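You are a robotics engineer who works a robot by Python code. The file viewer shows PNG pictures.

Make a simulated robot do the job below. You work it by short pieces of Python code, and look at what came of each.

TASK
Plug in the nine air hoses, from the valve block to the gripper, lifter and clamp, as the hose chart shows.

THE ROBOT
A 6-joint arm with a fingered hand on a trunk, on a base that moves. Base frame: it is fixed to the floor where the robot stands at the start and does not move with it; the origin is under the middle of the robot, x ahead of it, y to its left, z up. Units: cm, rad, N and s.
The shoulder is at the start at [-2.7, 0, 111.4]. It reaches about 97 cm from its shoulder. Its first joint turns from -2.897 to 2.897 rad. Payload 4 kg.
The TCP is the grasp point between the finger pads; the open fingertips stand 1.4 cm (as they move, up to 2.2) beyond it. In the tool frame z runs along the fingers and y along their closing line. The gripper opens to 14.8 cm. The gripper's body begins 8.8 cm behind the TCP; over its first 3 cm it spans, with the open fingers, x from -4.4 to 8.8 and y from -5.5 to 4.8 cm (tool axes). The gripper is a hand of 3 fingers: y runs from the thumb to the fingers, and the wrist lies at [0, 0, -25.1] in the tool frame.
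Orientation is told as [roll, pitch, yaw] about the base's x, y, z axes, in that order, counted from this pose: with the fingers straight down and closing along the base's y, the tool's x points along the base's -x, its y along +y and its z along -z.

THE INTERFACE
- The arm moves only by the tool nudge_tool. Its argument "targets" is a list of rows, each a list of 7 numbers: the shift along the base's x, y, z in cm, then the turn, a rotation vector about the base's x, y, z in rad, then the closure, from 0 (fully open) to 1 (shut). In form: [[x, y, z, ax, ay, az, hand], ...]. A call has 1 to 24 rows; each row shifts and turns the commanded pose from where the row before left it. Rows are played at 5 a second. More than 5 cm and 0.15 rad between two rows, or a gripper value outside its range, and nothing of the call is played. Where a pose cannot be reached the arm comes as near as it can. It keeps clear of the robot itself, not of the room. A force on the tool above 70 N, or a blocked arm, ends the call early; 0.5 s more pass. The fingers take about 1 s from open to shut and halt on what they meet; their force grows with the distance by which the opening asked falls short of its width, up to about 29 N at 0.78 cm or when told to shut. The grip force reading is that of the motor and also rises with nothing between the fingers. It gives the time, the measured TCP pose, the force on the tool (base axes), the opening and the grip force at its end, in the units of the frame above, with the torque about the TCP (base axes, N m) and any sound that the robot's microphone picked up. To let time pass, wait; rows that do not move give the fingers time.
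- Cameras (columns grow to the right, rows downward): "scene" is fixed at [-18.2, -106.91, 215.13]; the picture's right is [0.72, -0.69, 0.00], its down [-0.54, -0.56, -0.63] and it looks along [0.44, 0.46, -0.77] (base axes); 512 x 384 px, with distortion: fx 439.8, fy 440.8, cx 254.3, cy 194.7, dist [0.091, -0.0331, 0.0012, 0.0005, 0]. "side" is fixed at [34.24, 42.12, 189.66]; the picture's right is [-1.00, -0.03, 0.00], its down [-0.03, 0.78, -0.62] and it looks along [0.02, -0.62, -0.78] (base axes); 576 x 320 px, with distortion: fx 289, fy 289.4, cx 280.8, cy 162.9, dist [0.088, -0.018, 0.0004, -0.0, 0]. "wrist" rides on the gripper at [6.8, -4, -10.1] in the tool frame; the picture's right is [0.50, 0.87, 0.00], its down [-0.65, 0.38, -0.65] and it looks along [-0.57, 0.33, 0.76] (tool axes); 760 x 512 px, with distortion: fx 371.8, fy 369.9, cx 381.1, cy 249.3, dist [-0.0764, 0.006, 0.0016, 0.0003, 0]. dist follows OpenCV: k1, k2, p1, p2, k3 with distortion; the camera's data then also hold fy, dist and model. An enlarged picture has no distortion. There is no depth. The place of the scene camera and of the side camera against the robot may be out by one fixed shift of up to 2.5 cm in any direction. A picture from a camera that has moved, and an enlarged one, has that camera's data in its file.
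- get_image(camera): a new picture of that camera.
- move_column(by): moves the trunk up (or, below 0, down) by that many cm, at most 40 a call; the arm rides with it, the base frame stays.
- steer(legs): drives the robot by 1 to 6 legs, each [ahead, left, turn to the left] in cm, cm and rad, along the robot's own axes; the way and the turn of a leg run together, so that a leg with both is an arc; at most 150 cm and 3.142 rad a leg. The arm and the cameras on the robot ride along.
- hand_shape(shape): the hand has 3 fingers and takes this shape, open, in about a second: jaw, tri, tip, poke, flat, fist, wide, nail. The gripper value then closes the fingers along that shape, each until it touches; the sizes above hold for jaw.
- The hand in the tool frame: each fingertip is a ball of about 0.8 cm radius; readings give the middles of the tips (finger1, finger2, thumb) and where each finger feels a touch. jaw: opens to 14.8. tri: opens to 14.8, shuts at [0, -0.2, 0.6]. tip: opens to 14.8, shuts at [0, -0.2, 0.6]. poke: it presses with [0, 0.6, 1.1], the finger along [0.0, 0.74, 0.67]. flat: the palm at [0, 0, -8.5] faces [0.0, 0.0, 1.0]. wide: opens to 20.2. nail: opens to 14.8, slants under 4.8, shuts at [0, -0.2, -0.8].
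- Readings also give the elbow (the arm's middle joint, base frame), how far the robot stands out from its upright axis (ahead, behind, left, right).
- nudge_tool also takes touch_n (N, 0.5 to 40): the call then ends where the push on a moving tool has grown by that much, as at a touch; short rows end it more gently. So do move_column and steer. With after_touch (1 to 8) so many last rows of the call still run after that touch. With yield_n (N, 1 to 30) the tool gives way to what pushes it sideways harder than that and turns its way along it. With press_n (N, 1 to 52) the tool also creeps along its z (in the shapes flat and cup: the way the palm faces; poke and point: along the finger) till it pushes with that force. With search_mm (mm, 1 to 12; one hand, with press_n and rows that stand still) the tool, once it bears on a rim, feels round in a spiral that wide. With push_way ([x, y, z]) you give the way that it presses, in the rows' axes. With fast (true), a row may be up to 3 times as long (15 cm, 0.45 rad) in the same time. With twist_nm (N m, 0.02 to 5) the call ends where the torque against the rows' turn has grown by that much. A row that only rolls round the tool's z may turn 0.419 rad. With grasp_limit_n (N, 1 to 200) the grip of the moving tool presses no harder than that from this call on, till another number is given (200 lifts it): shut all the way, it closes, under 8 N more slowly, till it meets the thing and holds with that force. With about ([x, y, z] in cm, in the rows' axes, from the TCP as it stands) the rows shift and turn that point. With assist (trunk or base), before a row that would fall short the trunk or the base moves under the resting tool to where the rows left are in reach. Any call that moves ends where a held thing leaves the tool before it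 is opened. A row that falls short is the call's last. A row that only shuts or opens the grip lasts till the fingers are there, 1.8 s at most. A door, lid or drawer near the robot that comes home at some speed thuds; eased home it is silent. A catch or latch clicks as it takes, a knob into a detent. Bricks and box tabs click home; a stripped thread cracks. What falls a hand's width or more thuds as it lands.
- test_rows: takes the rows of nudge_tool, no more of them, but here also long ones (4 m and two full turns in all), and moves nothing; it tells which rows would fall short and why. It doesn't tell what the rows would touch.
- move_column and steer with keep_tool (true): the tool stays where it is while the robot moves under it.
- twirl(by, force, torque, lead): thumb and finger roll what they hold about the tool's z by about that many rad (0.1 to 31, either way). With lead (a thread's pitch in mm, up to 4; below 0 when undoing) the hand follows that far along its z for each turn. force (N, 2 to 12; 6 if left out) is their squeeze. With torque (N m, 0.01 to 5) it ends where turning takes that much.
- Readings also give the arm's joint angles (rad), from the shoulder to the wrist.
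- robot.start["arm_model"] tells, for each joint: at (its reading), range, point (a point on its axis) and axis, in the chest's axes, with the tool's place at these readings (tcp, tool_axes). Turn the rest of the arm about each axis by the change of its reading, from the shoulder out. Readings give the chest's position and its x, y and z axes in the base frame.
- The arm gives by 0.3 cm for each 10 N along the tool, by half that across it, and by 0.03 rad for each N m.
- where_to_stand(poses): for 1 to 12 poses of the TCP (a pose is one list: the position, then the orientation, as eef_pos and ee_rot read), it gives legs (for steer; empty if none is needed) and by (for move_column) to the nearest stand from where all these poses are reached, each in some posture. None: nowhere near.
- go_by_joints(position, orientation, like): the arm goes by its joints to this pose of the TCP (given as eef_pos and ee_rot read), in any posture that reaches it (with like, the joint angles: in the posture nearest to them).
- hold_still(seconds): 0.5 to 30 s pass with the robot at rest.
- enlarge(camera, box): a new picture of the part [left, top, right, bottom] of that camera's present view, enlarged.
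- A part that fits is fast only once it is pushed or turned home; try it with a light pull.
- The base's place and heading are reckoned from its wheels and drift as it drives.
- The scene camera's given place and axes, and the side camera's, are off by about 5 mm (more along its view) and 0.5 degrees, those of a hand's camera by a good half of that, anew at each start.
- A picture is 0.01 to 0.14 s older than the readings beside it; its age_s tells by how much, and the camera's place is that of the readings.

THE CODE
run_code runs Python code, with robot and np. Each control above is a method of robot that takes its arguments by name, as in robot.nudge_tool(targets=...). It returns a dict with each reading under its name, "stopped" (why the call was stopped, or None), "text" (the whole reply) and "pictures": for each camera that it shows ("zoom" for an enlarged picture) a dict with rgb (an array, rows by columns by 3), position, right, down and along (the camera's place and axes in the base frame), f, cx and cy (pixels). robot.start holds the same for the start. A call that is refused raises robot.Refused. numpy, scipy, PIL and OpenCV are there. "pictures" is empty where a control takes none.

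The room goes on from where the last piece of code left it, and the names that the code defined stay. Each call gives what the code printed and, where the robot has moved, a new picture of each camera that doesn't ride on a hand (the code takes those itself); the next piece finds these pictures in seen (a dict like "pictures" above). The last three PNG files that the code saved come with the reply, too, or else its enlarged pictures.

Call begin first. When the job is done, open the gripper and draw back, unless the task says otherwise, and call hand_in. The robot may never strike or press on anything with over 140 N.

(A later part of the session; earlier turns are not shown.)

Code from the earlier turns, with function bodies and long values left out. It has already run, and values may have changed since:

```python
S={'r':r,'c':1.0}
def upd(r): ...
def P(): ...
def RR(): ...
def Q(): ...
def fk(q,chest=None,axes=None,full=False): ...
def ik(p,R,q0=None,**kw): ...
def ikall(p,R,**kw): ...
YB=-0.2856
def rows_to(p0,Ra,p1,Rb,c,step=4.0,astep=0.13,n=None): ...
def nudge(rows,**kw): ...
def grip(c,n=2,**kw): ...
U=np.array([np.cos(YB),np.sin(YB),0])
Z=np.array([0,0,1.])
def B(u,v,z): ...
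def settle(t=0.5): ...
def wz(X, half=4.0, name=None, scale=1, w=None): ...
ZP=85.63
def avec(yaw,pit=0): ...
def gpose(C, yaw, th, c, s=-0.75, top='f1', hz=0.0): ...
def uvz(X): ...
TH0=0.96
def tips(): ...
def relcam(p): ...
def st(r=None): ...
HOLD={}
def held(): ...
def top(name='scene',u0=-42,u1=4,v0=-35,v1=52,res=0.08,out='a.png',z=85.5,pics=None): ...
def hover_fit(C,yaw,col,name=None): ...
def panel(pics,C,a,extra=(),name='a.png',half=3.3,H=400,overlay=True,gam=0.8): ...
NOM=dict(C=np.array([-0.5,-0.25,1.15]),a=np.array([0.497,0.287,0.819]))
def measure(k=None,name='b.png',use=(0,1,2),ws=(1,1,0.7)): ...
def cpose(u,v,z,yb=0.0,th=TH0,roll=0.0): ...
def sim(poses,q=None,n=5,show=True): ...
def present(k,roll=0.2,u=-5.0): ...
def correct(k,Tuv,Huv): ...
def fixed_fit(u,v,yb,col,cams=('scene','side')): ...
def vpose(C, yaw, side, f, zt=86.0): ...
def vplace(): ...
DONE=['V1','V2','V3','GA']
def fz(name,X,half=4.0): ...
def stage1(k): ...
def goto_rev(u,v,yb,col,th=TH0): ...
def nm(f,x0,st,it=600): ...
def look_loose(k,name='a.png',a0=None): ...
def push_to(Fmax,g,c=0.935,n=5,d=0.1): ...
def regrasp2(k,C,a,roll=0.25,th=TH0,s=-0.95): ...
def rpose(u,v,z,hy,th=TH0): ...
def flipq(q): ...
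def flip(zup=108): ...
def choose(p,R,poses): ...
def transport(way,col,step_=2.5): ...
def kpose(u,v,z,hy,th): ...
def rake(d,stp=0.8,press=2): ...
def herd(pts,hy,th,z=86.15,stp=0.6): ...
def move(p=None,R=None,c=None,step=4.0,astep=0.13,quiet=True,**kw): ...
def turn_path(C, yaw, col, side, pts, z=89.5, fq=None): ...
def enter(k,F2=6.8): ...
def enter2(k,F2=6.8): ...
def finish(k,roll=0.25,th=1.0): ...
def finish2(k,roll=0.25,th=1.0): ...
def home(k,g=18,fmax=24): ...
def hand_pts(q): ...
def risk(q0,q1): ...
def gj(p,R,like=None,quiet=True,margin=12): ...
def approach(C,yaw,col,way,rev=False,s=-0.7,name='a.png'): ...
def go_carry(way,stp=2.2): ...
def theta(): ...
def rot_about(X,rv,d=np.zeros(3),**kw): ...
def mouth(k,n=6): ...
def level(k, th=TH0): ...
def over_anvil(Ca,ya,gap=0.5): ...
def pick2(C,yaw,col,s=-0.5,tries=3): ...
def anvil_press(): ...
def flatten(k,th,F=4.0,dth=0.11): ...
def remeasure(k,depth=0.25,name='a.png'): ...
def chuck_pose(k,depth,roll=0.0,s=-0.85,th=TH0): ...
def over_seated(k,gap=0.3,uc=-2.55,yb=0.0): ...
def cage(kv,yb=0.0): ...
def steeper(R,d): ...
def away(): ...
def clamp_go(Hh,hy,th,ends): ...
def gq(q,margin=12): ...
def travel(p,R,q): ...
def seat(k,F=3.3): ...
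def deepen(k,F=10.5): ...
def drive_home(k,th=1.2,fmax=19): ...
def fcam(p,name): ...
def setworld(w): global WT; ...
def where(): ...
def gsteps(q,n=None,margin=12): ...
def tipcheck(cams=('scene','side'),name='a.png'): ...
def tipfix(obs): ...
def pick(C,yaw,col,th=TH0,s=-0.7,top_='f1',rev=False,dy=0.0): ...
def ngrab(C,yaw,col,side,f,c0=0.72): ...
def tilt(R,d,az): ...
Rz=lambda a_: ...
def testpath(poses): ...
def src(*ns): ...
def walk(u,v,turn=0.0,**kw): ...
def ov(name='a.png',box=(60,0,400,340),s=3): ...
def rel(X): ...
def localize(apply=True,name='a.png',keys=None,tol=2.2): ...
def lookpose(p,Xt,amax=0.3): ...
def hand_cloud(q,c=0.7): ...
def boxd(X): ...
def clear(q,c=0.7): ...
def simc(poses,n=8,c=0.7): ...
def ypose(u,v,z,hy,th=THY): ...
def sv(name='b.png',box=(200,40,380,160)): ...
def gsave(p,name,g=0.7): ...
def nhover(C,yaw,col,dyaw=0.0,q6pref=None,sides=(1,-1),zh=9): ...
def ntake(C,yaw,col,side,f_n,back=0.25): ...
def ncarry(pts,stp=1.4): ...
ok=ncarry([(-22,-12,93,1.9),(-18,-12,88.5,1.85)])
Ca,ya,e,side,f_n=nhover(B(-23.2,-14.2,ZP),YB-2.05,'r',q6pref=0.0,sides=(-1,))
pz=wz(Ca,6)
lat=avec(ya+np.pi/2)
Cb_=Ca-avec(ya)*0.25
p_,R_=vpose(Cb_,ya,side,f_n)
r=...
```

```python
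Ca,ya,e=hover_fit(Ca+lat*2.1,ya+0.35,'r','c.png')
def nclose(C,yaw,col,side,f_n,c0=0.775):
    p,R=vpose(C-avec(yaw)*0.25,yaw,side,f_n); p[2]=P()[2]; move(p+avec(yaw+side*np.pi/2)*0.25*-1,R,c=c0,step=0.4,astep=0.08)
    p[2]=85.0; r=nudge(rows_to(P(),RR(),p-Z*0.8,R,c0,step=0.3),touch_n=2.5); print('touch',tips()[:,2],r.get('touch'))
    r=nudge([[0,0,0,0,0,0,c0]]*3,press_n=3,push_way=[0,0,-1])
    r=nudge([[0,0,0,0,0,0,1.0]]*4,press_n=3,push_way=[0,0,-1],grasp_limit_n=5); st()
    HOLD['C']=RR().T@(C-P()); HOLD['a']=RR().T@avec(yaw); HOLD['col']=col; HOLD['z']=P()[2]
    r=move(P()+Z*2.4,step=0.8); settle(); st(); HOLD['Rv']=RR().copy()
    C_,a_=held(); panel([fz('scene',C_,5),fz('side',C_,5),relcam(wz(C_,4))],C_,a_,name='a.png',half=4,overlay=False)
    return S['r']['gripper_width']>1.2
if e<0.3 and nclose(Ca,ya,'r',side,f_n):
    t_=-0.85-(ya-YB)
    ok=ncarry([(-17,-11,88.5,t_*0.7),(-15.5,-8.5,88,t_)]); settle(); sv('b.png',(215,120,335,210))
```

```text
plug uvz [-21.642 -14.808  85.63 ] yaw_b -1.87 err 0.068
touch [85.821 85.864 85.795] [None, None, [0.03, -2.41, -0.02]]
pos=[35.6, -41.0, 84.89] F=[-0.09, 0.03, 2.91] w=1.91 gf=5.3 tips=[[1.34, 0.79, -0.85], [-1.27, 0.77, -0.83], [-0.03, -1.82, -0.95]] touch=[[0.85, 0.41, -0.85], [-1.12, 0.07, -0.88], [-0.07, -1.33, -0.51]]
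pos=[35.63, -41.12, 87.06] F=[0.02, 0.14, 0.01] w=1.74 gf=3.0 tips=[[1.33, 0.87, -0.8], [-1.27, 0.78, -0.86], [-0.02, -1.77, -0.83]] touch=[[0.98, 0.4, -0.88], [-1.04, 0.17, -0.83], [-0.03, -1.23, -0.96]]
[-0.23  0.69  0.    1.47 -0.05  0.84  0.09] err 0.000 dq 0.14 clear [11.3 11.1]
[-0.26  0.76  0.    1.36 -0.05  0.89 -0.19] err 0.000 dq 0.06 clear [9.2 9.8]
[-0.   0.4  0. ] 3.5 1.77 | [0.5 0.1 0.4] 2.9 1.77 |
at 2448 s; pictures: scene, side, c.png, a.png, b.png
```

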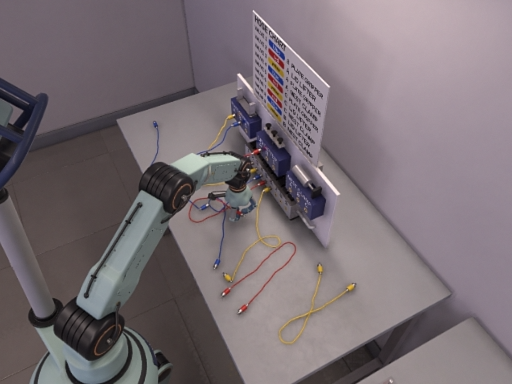

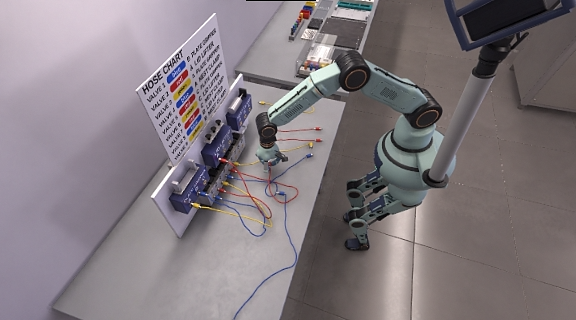

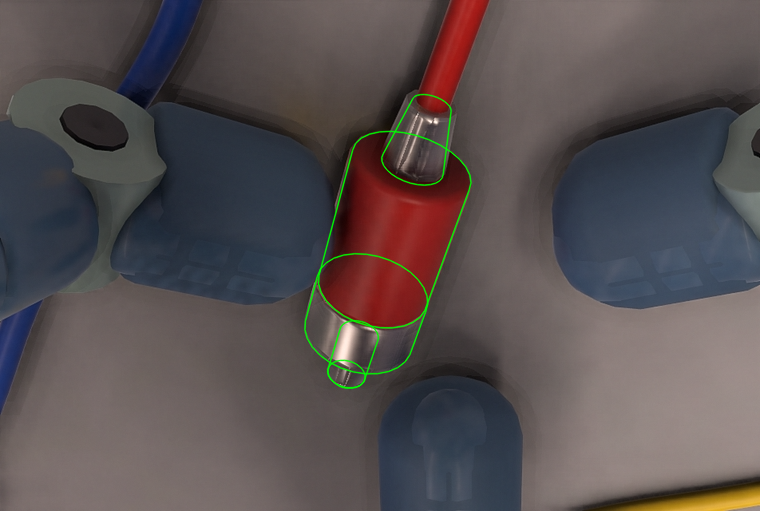

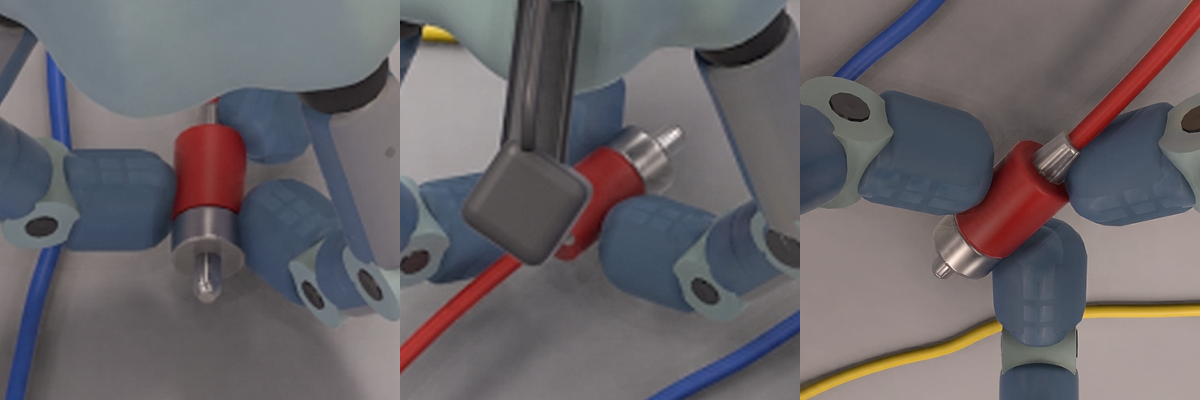

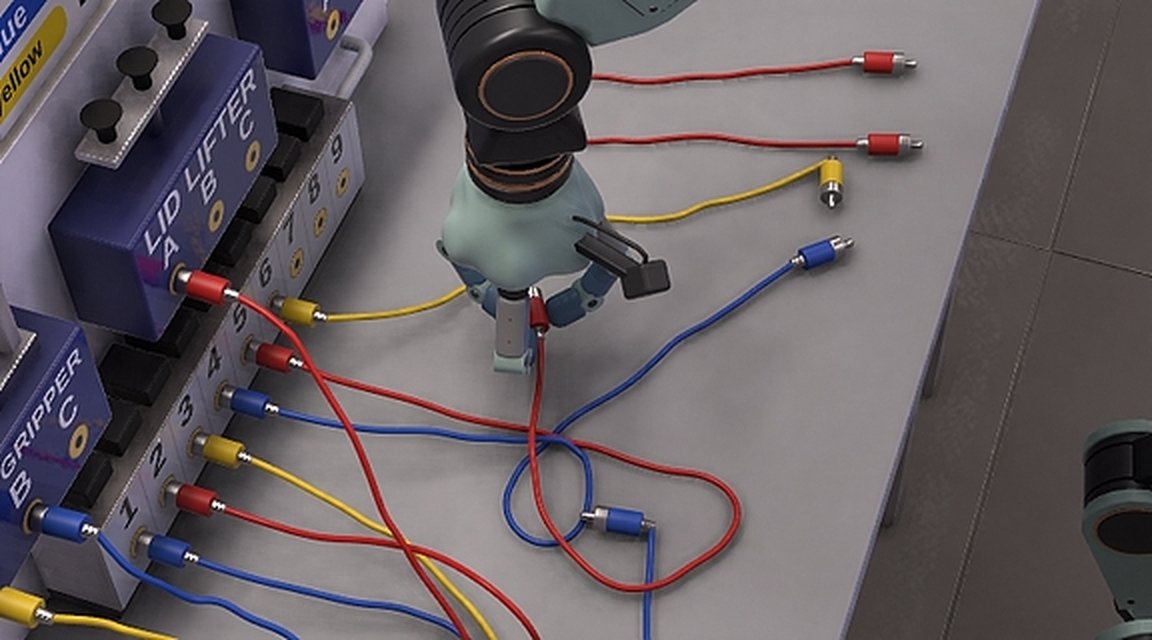

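```python
ok=ncarry([(-14.5,-7.5,87.5,t_+0.4)])
def nplace():
    p=P().copy(); p[2]=HOLD['z']+0.8; move(p,step=1.5); p[2]=HOLD['z']-0.4
    r=nudge(rows_to(P(),RR(),p,RR(),S['c'],step=0.25),touch_n=1.5); print('down',P()[2]-HOLD['z'])
    C,a=held(); grip(0.85,2); grip(0.81,3); grip(0.775,3); move(P()+Z*0.6,c=0.75); move(P()+Z*3.4,c=0.72,step=1.2); C[2]=ZP; move(P(),c=0.55); return C,np.arctan2(a[1],a[0])
Cn,yn=nplace(); Cn,yn,e=hover_fit(Cn,yn-0.2,'r','c.png'); move(P()+Z*8-U*4,step=3); sv('b.png',(215,120,335,210))
```

```text
[-0.27  0.79  0.    1.3  -0.05  0.91 -0.58] err 0.000 dq 0.08 clear [8.2 9.1]
[ 1.3 -0.1 -0.5] 3.8 1.66 | 
down 0.09000000000000341
plug uvz [-13.677  -9.296  85.63 ] yaw_b -0.58 err 0.466
at 2460 s; pictures: scene, side, c.png, b.png
```

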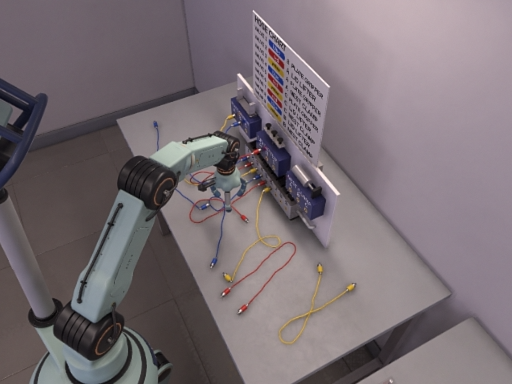

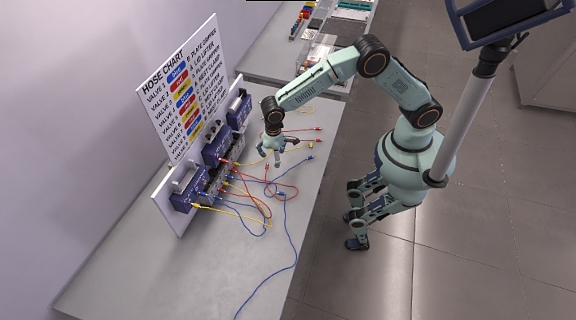

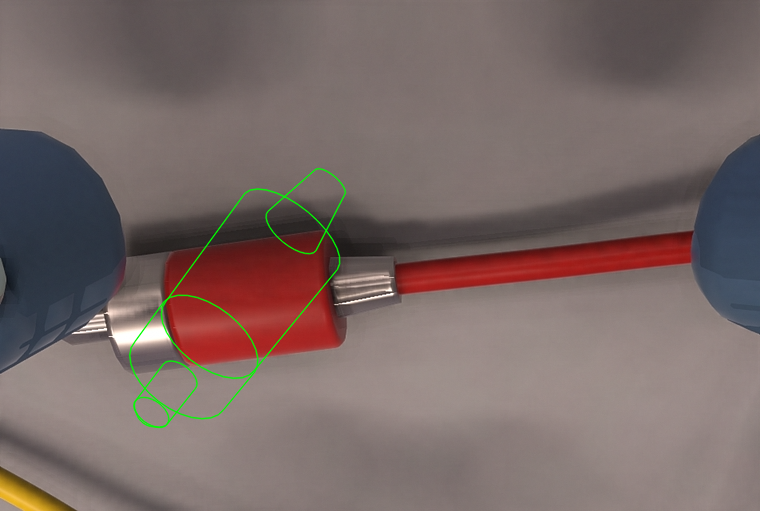

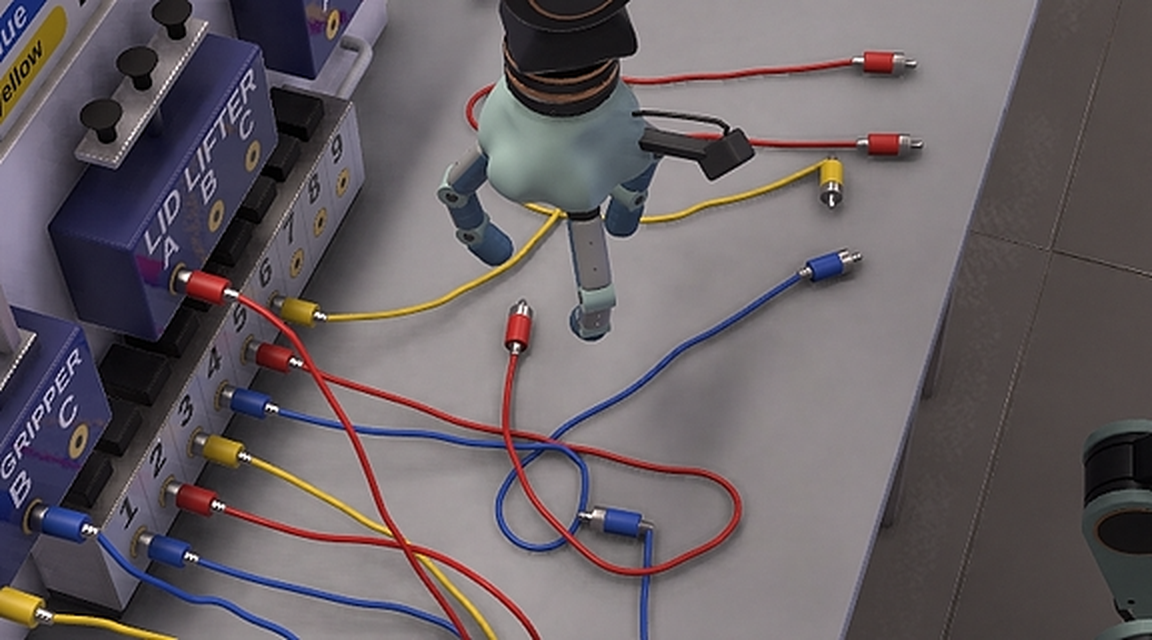

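```python
move(B(-24,-20,108),step=4); upd(robot.hand_shape(shape='tip')); S['c']=0.0
r=walk(-65.5,-22)
pl=B(-18,-18,110); Rl=lookpose(pl,B(0,-12,96))
if Rl is not None:
    grip(0.15,1); move(pl,Rl,step=3); localize(name='c.png')
Cn,yn=fixed_fit(-14,-9.3,-1.35,'r')
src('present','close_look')
```

```text
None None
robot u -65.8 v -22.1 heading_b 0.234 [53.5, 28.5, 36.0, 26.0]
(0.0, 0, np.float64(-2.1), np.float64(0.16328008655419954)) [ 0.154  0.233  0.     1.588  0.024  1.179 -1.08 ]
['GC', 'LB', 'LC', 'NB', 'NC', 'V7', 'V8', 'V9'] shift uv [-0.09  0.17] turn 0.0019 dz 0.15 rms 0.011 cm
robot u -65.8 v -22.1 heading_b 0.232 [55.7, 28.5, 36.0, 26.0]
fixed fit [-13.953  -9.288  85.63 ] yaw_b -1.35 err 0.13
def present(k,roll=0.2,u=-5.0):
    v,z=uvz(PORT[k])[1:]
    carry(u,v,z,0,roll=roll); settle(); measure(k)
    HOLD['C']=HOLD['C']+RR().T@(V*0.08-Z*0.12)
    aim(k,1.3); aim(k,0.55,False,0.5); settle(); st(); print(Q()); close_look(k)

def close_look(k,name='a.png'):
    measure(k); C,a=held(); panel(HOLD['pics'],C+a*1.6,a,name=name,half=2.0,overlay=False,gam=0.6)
at 2468 s; pictures: scene, side, c.png
```

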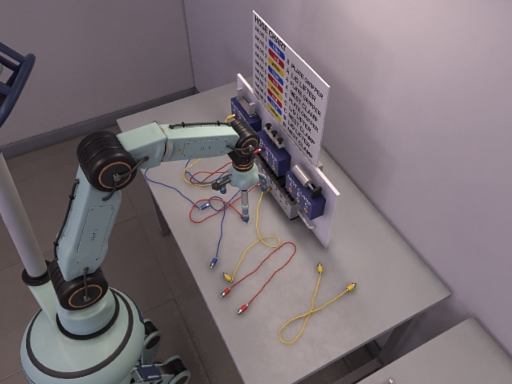

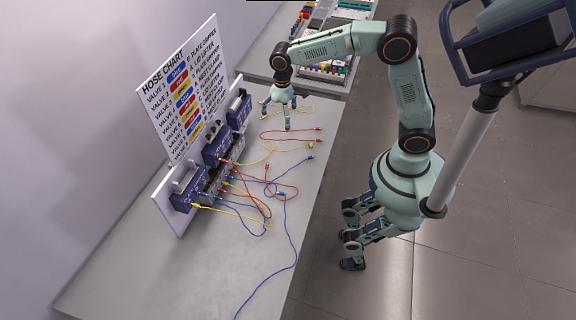

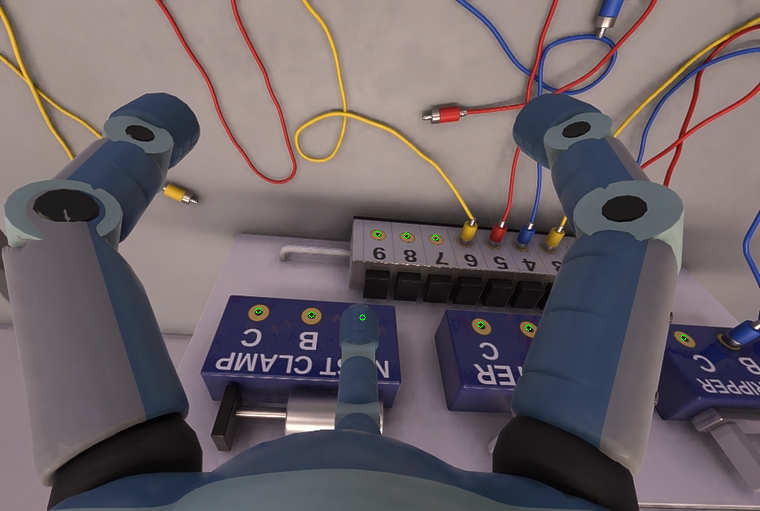

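```python
def plan_pinch(C,yaw,way,dy=0.0,s=-1.0):
    p,R=gpose(C,yaw+dy,TH0,0.84,s=s); HOLD['C']=R.T@(C-p)
    return p,R,choose(p,R,[cpose(*a_[:4],roll=a_[4]) for a_ in way])
def go_hover(C,yaw,col,q,dy=0.0,s=-1.0,zvia=106):
    # by straight tool moves only: raise, turn into the wrist posture in steps, then sink
    ya=yaw+dy; p,R=gpose(C,ya,TH0,0.84,s=s); ph=p+Z*9-avec(ya)*3; qh,e=ik(ph,R,q); pv=ph.copy(); pv[2]=max(zvia,ph[2]); qv,e=ik(pv,R,qh)
    q0=Q(); n=int(np.ceil(np.abs(qv-q0).max()/0.7)); way=[]
    for t in np.linspace(0,1,n+1)[1:]:
        pp,Rr=fk(q0+(qv-q0)*t); way.append((P()+(pv-P())*t,Rr))
    way+=[(ph,R)]
    if not simc(way,n=4,c=0.6): raise RuntimeError('path')
    qe,w=sim(way,show=False)
    if np.abs(qe-qh).max()>0.1: raise RuntimeError('posture')
    grip(0.6,1)
    for w_ in way:
        r=move(*w_,step=3.5)
        if r['stopped']: raise RuntimeError('stopped')
    move(p+Z*4.5-avec(ya)*3,R,c=0.55); C,yaw,e=hover_fit(C,yaw,col,'a.png'); print(Q()); return C,yaw
wayN=[(-11,-7,92,-0.6,0),(-4,-3.6,92,0,0),(-16,-2,101,0,0.1),(-22,8,106,0,0.2),(-14,16.2,103,0,0.22),(-3,16.2,101.5,0,0.22)]
p_,R_,q_=plan_pinch(Cn,yn,wayN,dy=0.1)
sim([cpose(*a_[:4],roll=a_[4]) for a_ in wayN],q_)
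```

```text
[-0.379  0.924  0.     1.436 -1.016  1.283 -2.727] [-0.458  0.608  0.     1.552 -1.717  0.482 -2.968] err 0.000 roll travel 2.14 min|q5| 0.48
[-0.379  0.924  0.     1.437  2.125 -1.282  0.415] [-0.457  0.608  0.     1.552  1.424 -0.481  0.174] err 0.000 roll travel 2.14 min|q5| 0.48
[-0.379  0.623  0.     1.882  1.575 -0.92   0.419] 0.000
[-0.186  0.593  0.     1.937  0.704 -0.569  0.655] 0.000
[-0.333  0.222  0.     2.291  0.837 -0.595  0.685] 0.000
[-0.632  0.146  0.     2.233  1.269 -0.671  0.481] 0.000
[-0.607  0.425  0.     1.87   1.337 -0.624  0.384] 0.000
[-0.457  0.608  0.     1.552  1.424 -0.481  0.174] 0.000
at 2468 s; pictures: none, as the robot has not moved
```

```python
def approach2(C,yaw,col,way,dy=0.0,s=-1.0,neg=True,name='a.png'):
    ya=yaw+dy; p,R=gpose(C,ya,TH0,0.84,s=s); HOLD['C']=R.T@(C-p); poses=[cpose(*a_[:4],roll=a_[4]) for a_ in way]; best=None
    for q0 in ikall(p,R):
        qs=[q0]; w=0
        for ps_ in poses:
            q,w_=sim([ps_],qs[-1],show=False); qs.append(q); w=max(w,w_)
        qs=np.array(qs); sc=max(np.abs(qs[:,6]).max()/3.0,np.abs(qs[:,4]).max()/2.8)
        print(q0,qs[-1],'err %.3f sc %.2f min|q5| %.2f'%(w,sc,np.abs(qs[:,5]).min()))
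        if w<0.01 and (best is None or sc<best[0]): best=(sc,q0)
    if best is None: raise RuntimeError('no way')
    ph=p+Z*9-avec(ya)*3; qh,e=ik(ph,R,best[1]); grip(0.6,1); travel(ph,R,qh); move(p+Z*4.5-avec(ya)*3,R,c=0.55)
    C,yaw,e=hover_fit(C,yaw,col,name); print(Q()); return C,yaw
Cn,yn=approach2(Cn,yn,'r',wayN,dy=0.1)
```

```text
[-0.379  0.924  0.     1.436 -1.016  1.283 -2.727] [-0.458  0.608  0.     1.552 -1.717  0.482 -2.968] err 0.000 sc 0.99 min|q5| 0.48
[-0.379  0.924  0.     1.437  2.125 -1.282  0.415] [-0.457  0.608  0.     1.552  1.424 -0.481  0.174] err 0.000 sc 0.76 min|q5| 0.48
two-step risk 17.1
plug uvz [-14.003  -9.335  85.63 ] yaw_b -1.34 err 0.096
[-0.438  0.859  0.     1.426  2.166 -1.361  0.377]
at 2483 s; pictures: scene, side, a.png
```

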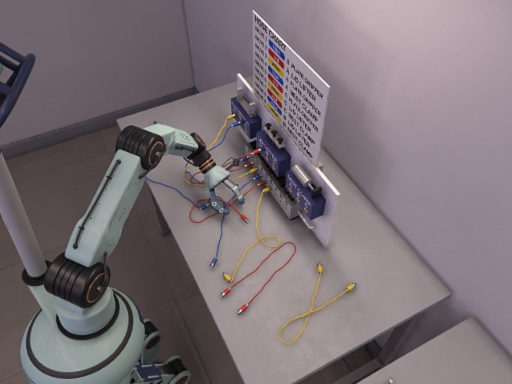

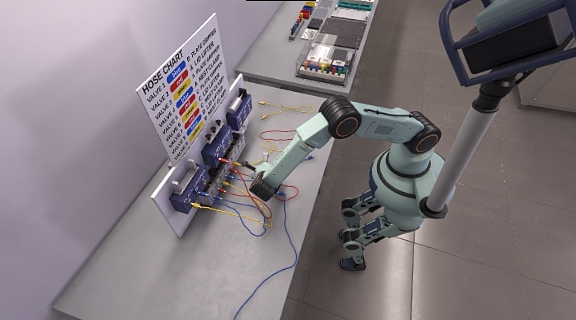

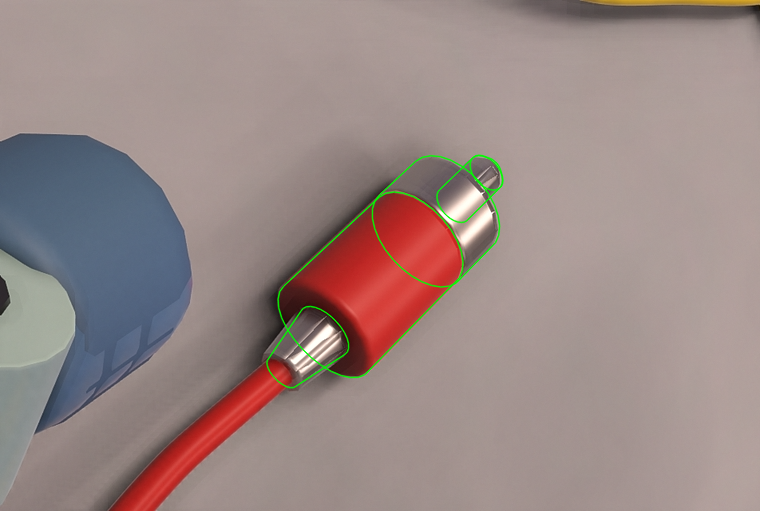

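```python
ok=pick2(Cn,yn,'r',s=-1.0); print(ok)
measure(None,'b.png')
```

```text
plug uvz [-14.097  -9.303  85.63 ] yaw_b -1.34 err 0.083
touch at tips z [88.546 85.942 85.912] [None, None, [-0.45, -2.21, 1.52]]
pos=[43.71, -36.45, 86.74] F=[1.73, 0.57, 4.23] w=1.77 gf=3.9 tips=[[0.82, 0.43, 0.3], [-1.25, 0.89, 0.5], [0.02, -1.38, 0.4]] touch=[None, [-1.06, 0.42, 0.69], [-0.4, -1.31, 0.89]]
[87.326 85.929 85.961]
pos=[43.82, -36.57, 88.61] F=[-0.15, 0.29, -0.57] w=1.55 gf=3.4 tips=[[1.07, 0.58, 0.43], [-1.39, 0.79, 0.63], [0.06, -1.53, 0.55]] touch=[None, [-1.18, 0.24, 0.72], [-0.38, -1.02, 0.61]]
slope 12
True
hand [-0.381 -0.106  1.657] [0.459 0.291 0.839] yaw_b -1.366 pitch -0.036 err [0.014, 0.0, 0.044] tip-port None
at 2495 s; pictures: scene, side, a.png, b.png
```

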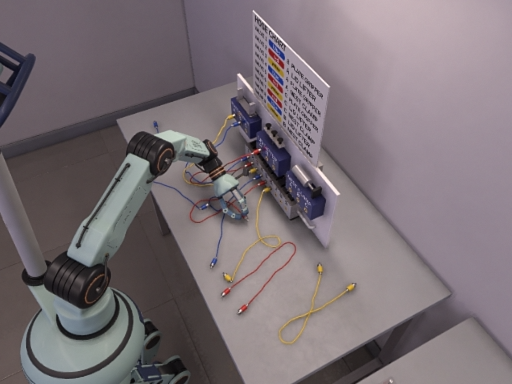

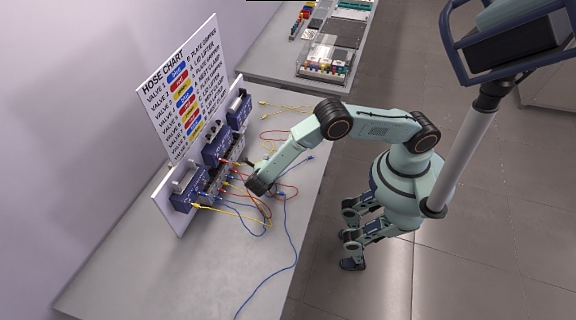

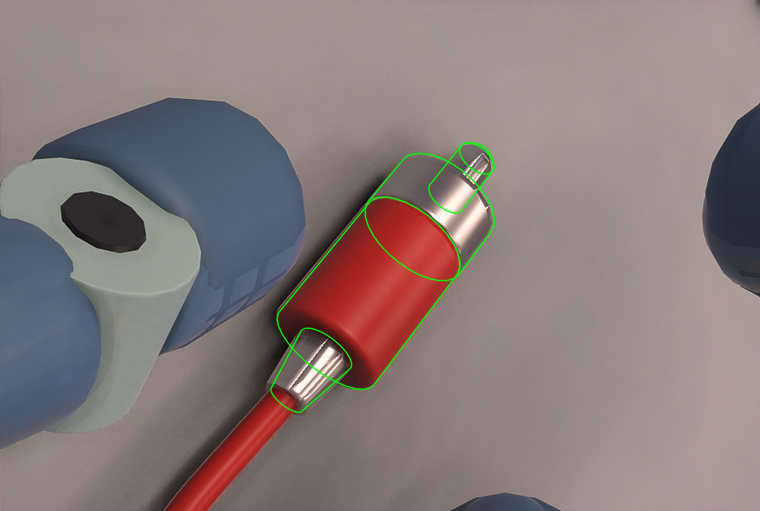

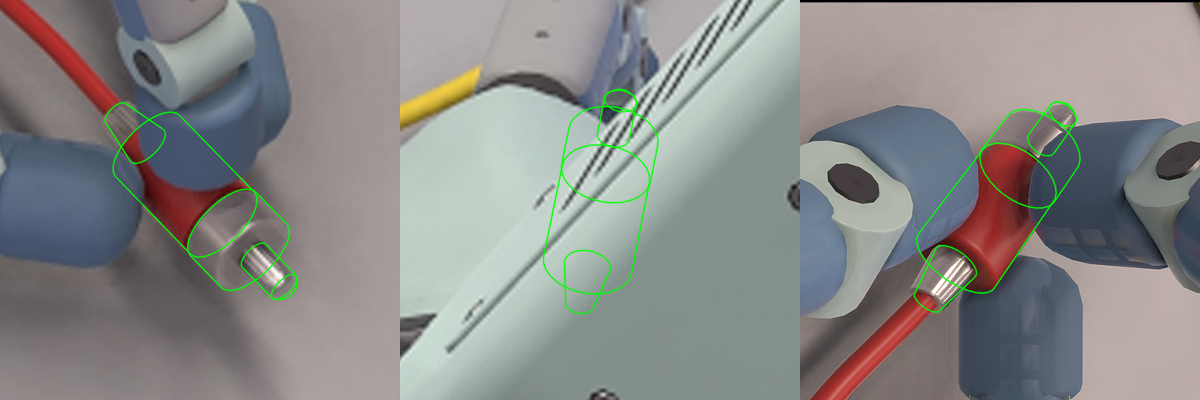

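```python
HOLD.update(C=NOM['C']-NOM['a']*(-1.0+0.7),a=NOM['a'].copy())
ok=go_carry([(-12.5,-8,90,-0.95,0),(-9,-5.5,92,-0.45,0),(-6,-4,92.5,-0.15,0)],stp=1.5)
if ok:
    ok=cage('V6',-0.15); print(ok)
```

```text
[0.  0.2 0.7] 3.0 10 | [ 0.2 -0.6  0.3] 3.3 0 | [-0.1  0.1  0.4] 2.5 13 | 
hand [-0.279 -0.116  1.573] [0.539 0.271 0.797] yaw_b -0.110 pitch 0.040 err [0.018, 0.151, 0.065] tip-port None
off [ 0.17 -0.19 -0.29] dyaw -0.04 slope 8
 d [-0.025  0.201 -0.99 ] F [-0.3  1.3  3.4] gf 3.1 w 1.79 TTT  
[90.233 90.14 ] 11
 d [-0.025  0.128 -1.15 ] F [-1.7  1.4  4.6] gf 1.9 w 1.68 TTT  
   side tips z [90.02 89.95] slope 0
 d [-0.072  0.219 -1.16 ] F [-1.9  1.3  5.3] gf 1.3 w 1.58 TTT  
   side tips z [89.98 89.94] slope 7
 d [ 0.127  0.212 -1.28 ] F [-3.   1.6  7.8] gf 1.7 w 1.55 TTT  
   side tips z [89.84 89.7 ] slope -3
 d [ 0.055  0.026 -1.06 ] F [-1.5  1.2  2.2] gf 7.8 w 1.62 TTT  
2
pos=[50.92, -33.39, 94.95] F=[0.14, 0.35, -0.3] w=1.6 gf=5.6 tips=[[1.07, 0.53, 0.38], [-1.25, 0.79, 0.52], [0.01, -1.69, 0.47]] touch=[[0.65, 0.33, 1.06], [-0.92, 0.25, 0.49], [-0.19, -1.01, 0.61]]
-4
hand [ 0.117 -0.071  1.316] [0.613 0.269 0.743] yaw_b -0.112 pitch 0.119 err [0.017, 0.135, 0.092] tip-port None
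True
at 2515 s; pictures: scene, side, b.png, c.png
```

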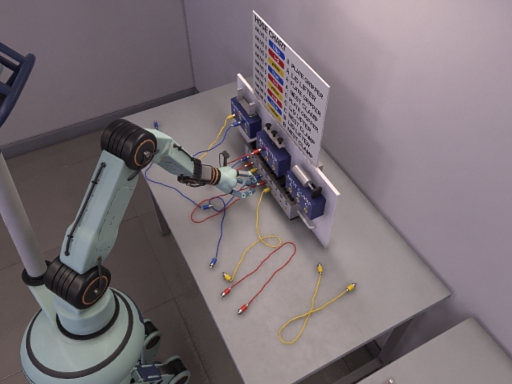

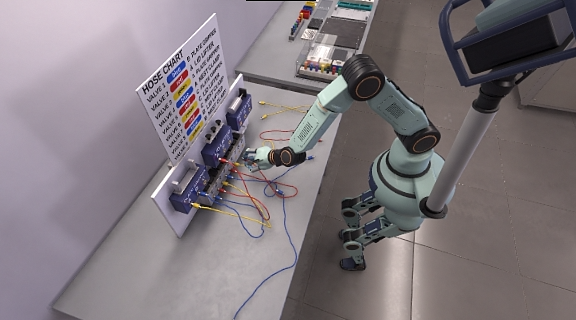

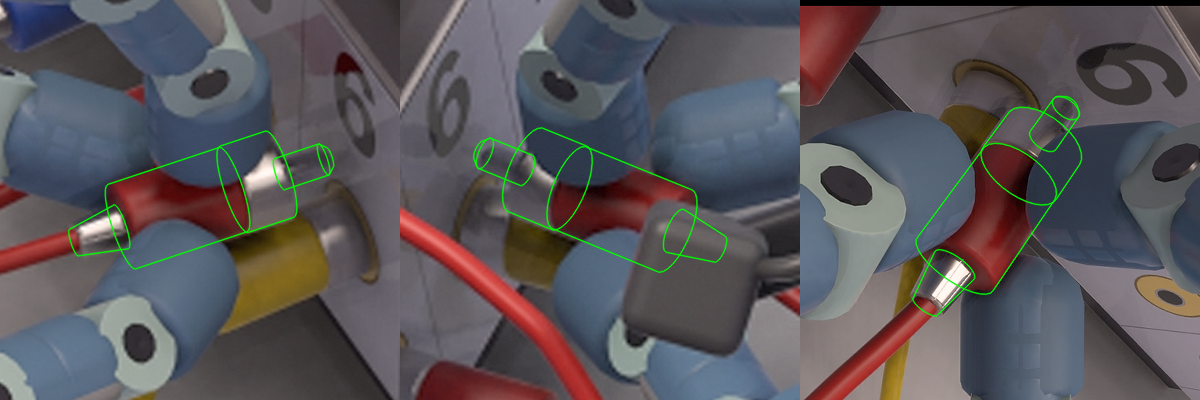

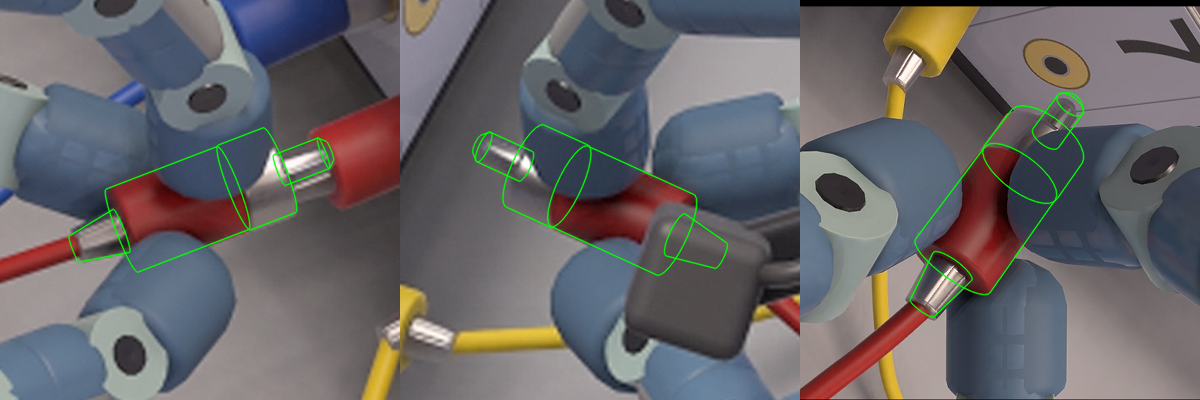

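```python
ok=go_carry([(-15,-3,100,0,0.1),(-21,2,106,0,0.15),(-20,11,107,0,0.2),(-12,16.2,103.5,0,0.22)])
if ok: present('GC',roll=0.22)
```

```text
[ 0.1 -0.2 -0.4] 6.2 -8 | [ 0.3 -0.3 -1. ] 5.3 -7 | [-0.1  0.8 -1.3] 5.0 -3 | [ 0.5  0.5 -1.1] 5.6 -9 | 
hand [ 0.029 -0.095  1.259] [0.611 0.262 0.747] yaw_b 0.049 pitch 0.130 err [0.025, 0.036, 0.062] tip-port [-2.7    0.166  0.215]
pos=[60.37, -15.9, 102.51] F=[0.45, 0.17, -0.34] w=1.7 gf=5.5 tips=[[0.99, 0.44, 0.4], [-1.25, 0.79, 0.52], [-0.04, -1.62, 0.49]] touch=[[0.62, 0.35, 0.92], [-0.86, 0.24, 0.45], [-0.38, -0.98, 0.48]]
[-0.452  0.62   0.     1.445  1.885 -0.487 -0.232]
hand [ 0.036 -0.081  1.257] [0.625 0.272 0.732] yaw_b -0.008 pitch 0.021 err [0.027, 0.067, 0.072] tip-port [-0.533 -0.038  0.215]
at 2525 s; pictures: scene, side, b.png, a.png
```

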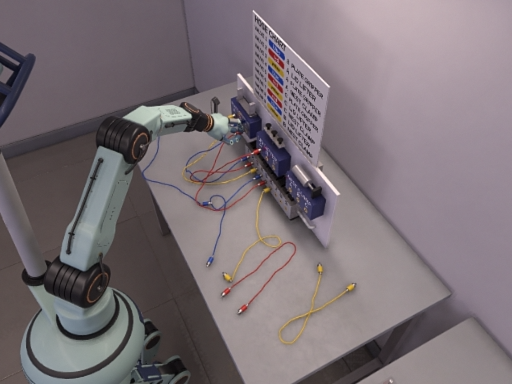

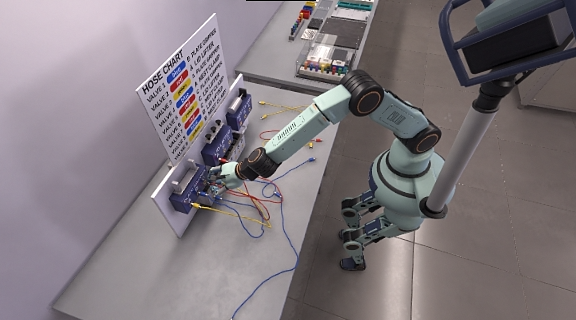

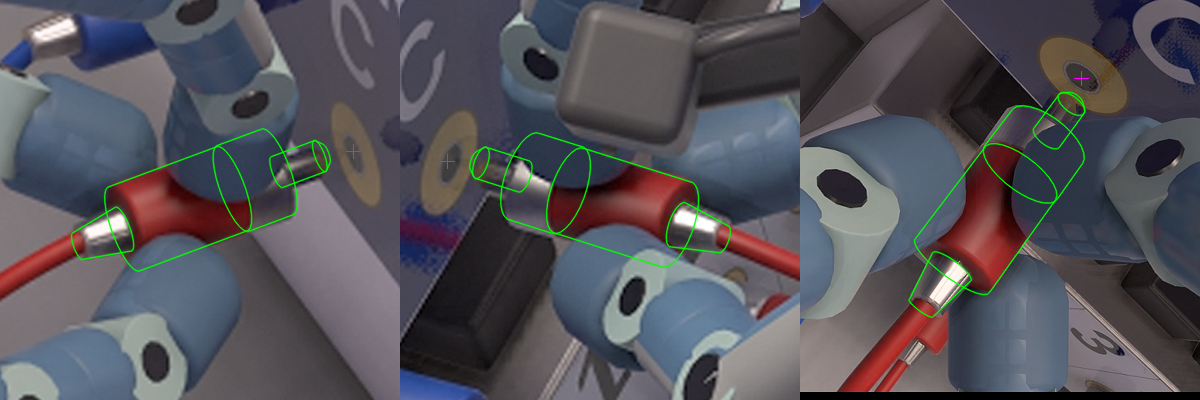

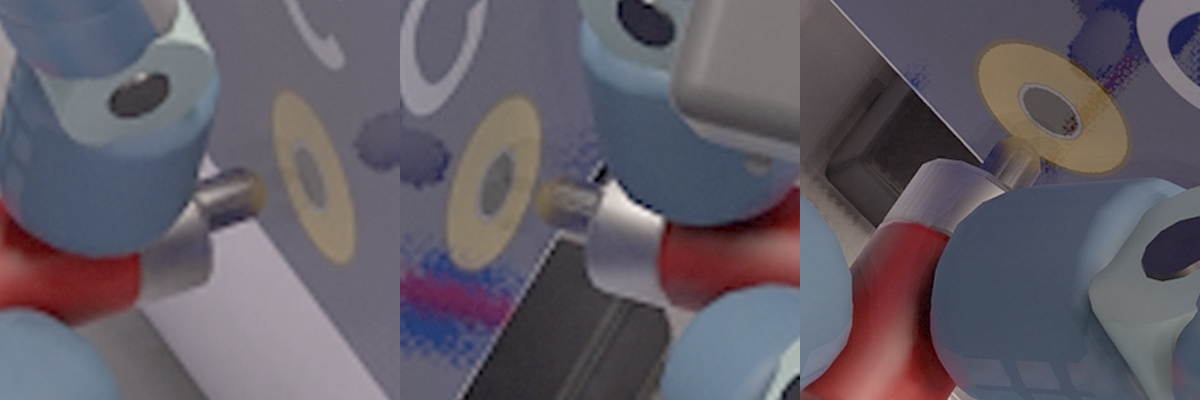

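```python
d=correct('GC',[(265,187),(538,199)],[(313,178),(495,183)]); d=seat('GC',2.2); print(d)
```

```text
tip-hole [-0.516  0.06   0.046] [0.03, 0.03] [0.02, 0.02] hole-port [ 0.009 -0.028 -0.071] fit [-0.533 -0.038  0.215]
 d [ 0.702 -0.022 -0.09 ] F [-3.1  0.5  1.1] gf 8.1 w 1.7 TTT  
[array([-1.538, -0.438,  0.628]), array([-3.078, -0.971, -0.192]), array([-3.016,  0.467,  0.148])] -5
hand [ 0.083 -0.177  1.175] [0.65  0.243 0.721] yaw_b 0.030 pitch 0.045 err [0.025, 0.073, 0.07] tip-port [ 0.182 -0.092  0.154]
[ 0.182 -0.092  0.154]
at 2530 s; pictures: scene, side, b.png, a.png
```

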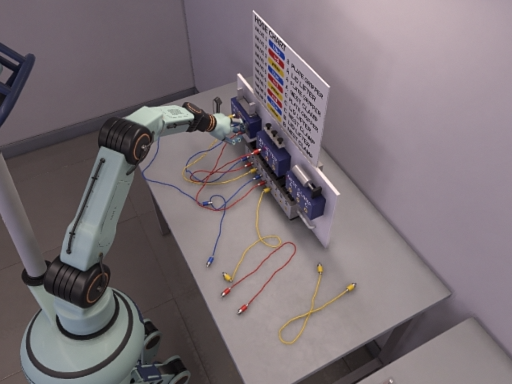

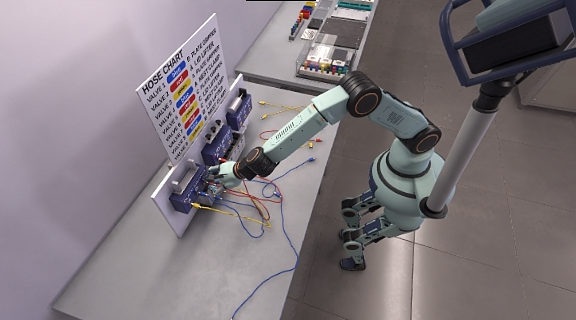

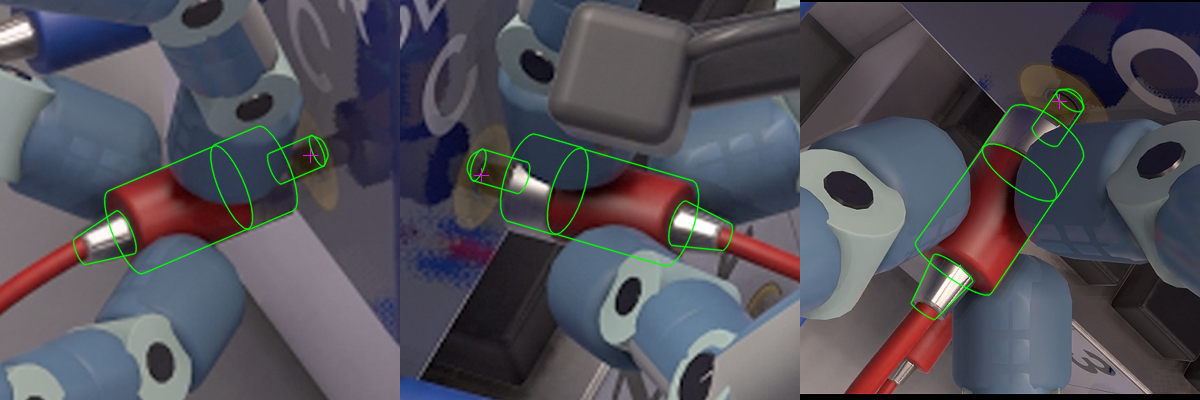

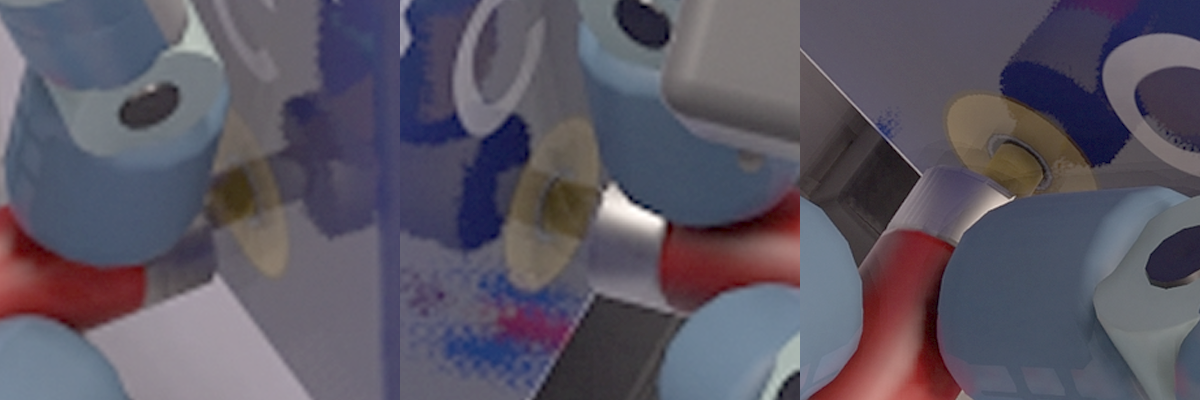

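```python
print(drive_home('GC'), DONE)
```

```text
th 0.96 -5 d [ 0.631  0.01  -0.21 ] F [-2.5  0.5 -0.3] gf 7.6 w 1.7 TTT  
th 1.07 -2 d [ 0.568  0.086 -0.25 ] F [-3.  -0.4 -0.7] gf 8.3 w 1.6 TTT  
th 1.17 1 d [ 0.536  0.015 -0.08 ] F [-2.7 -0.1 -1.5] gf 7.7 w 1.61 TTT  
 d [ 0.542  0.069 -0.16 ] F [-4.5 -0.4 -1.1] gf 12.8 w 1.59 TTT  
 d [ 0.72   0.098 -0.08 ] F [-5.4 -0.5 -0.4] gf 16.2 w 1.66 TTT  
 d [ 0.752  0.169 -0.05 ] F [-7.2 -0.9 -0. ] gf 16.6 w 1.62 TTT  
 d [ 0.815  0.093 -0.1  ] F [-9.  -0.6  0.3] gf 15.7 w 1.65 TTT  
 d [ 0.929  0.094 -0.11 ] F [-12.   -0.9   0.2] gf 15.9 w 1.65 TTT  
 d [ 1.141 -0.033 -0.09 ] F [-8.8  0.2 -0.4] gf 15.9 w 1.74 TTT  snap
 d [ 1.425  0.067 -0.16 ] F [-10.4  -0.8   0. ] gf 15.9 w 1.73 TTT  
 d [ 1.426  0.098 -0.13 ] F [-11.6  -0.1  -0.6] gf 15.8 w 1.64 TTT  
pull test d [ 1.304  0.054 -0.12 ] F [5.2 1.9 0.2] gf 16.5 w 1.58 TTT  
 d [-0.192 -0.168  0.18 ] F [0.2 0.1 0.1] gf 0.1 w 2.68   
 d [-2.454  0.05   4.46 ] F [0.6 0.6 0.9] gf 0.1 w 3.06   
True ['V1', 'V2', 'V3', 'V4', 'V5', 'V6', 'LA', 'GA', 'GB', 'GC']
at 2552 s; pictures: scene, side, c.png
```

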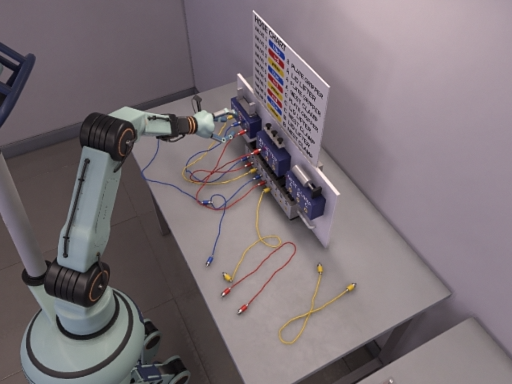

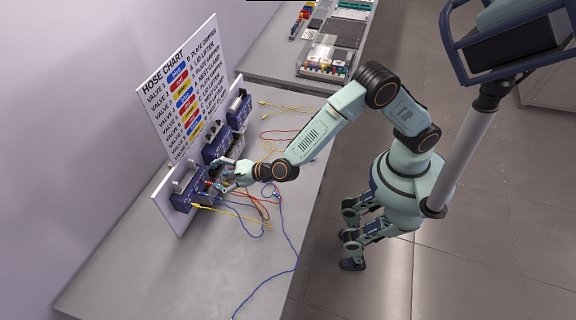

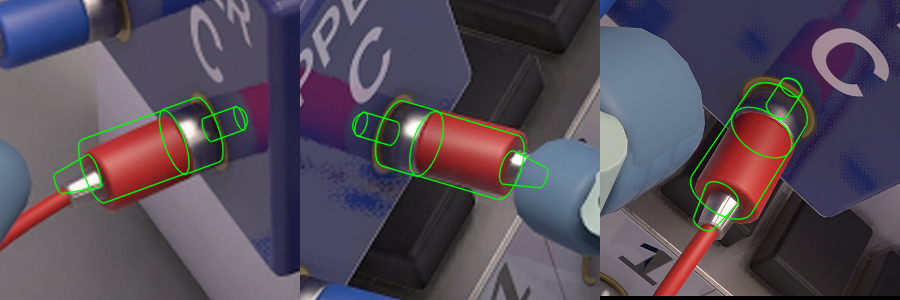

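```python
def retreat(v_=None):
    u0_,v0_,z0_=uvz(P()); move(P()-U*5+Z*3,step=3); r=move(B(min(u0_-5,-24),v0_ if v_ is None else v_,max(z0_+3,114)),steeper(RR(),0.35),step=4)
def nhover2(C,yaw,col,dyaw=0.0,q6pref=None,sides=(1,-1),zh=9):
    best=None
    for side in sides:
        for f_n in ('f1','thumb','f2'):
            p_,R_=vpose(C,yaw,side,f_n); b=-np.arctan2(p_[1]-S['r']['chest position'][1],p_[0]-S['r']['chest position'][0])
            for r7 in (-2,0,2):
                q_,e=ik(p_+Z*zh,R_,[b,.4,0,1.9,0,.7,r7])
                if e>2e-3 or abs(q_[4])>0.8: continue
                m=max(abs(q_[6]),abs(q_[6]-dyaw)) if q6pref is None else abs(q_[6]-q6pref)
                if best is None or m<best[0]: best=(m,side,f_n,q_,p_,R_)
    m,side,f_n,q_,p_,R_=best; print('nail',side,f_n,np.round(q_,2))
    travel(p_+Z*zh,R_,q_); move(p_+Z*3.2,R_,c=0.55,step=2.5); C,yaw,e=hover_fit(C,yaw,col,'c.png')
    return C,yaw,e,side,f_n
retreat(); top('side',-42,4,-55,30,0.07,'b.png')
Ca,ya=fixed_fit(-31.3,-32.5,-3.0,'r',cams=('scene',))
upd(robot.hand_shape(shape='nail')); S['c']=0.0; grip(0.55,1)
Ca,ya,e,side,f_n=nhover2(Ca,ya,'r',dyaw=-2.8,sides=(-1,))
```

```text
fixed fit [-32.16  -32.053  85.63 ] yaw_b -2.82 err 0.03
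nail -1 f1 [ 0.52  0.15  0.    2.23  0.12  0.64 -1.22]
two-step risk 20.0
plug uvz [-32.24  -32.158  85.63 ] yaw_b -2.83 err 0.017
at 2568 s; pictures: scene, side, b.png, c.png
```

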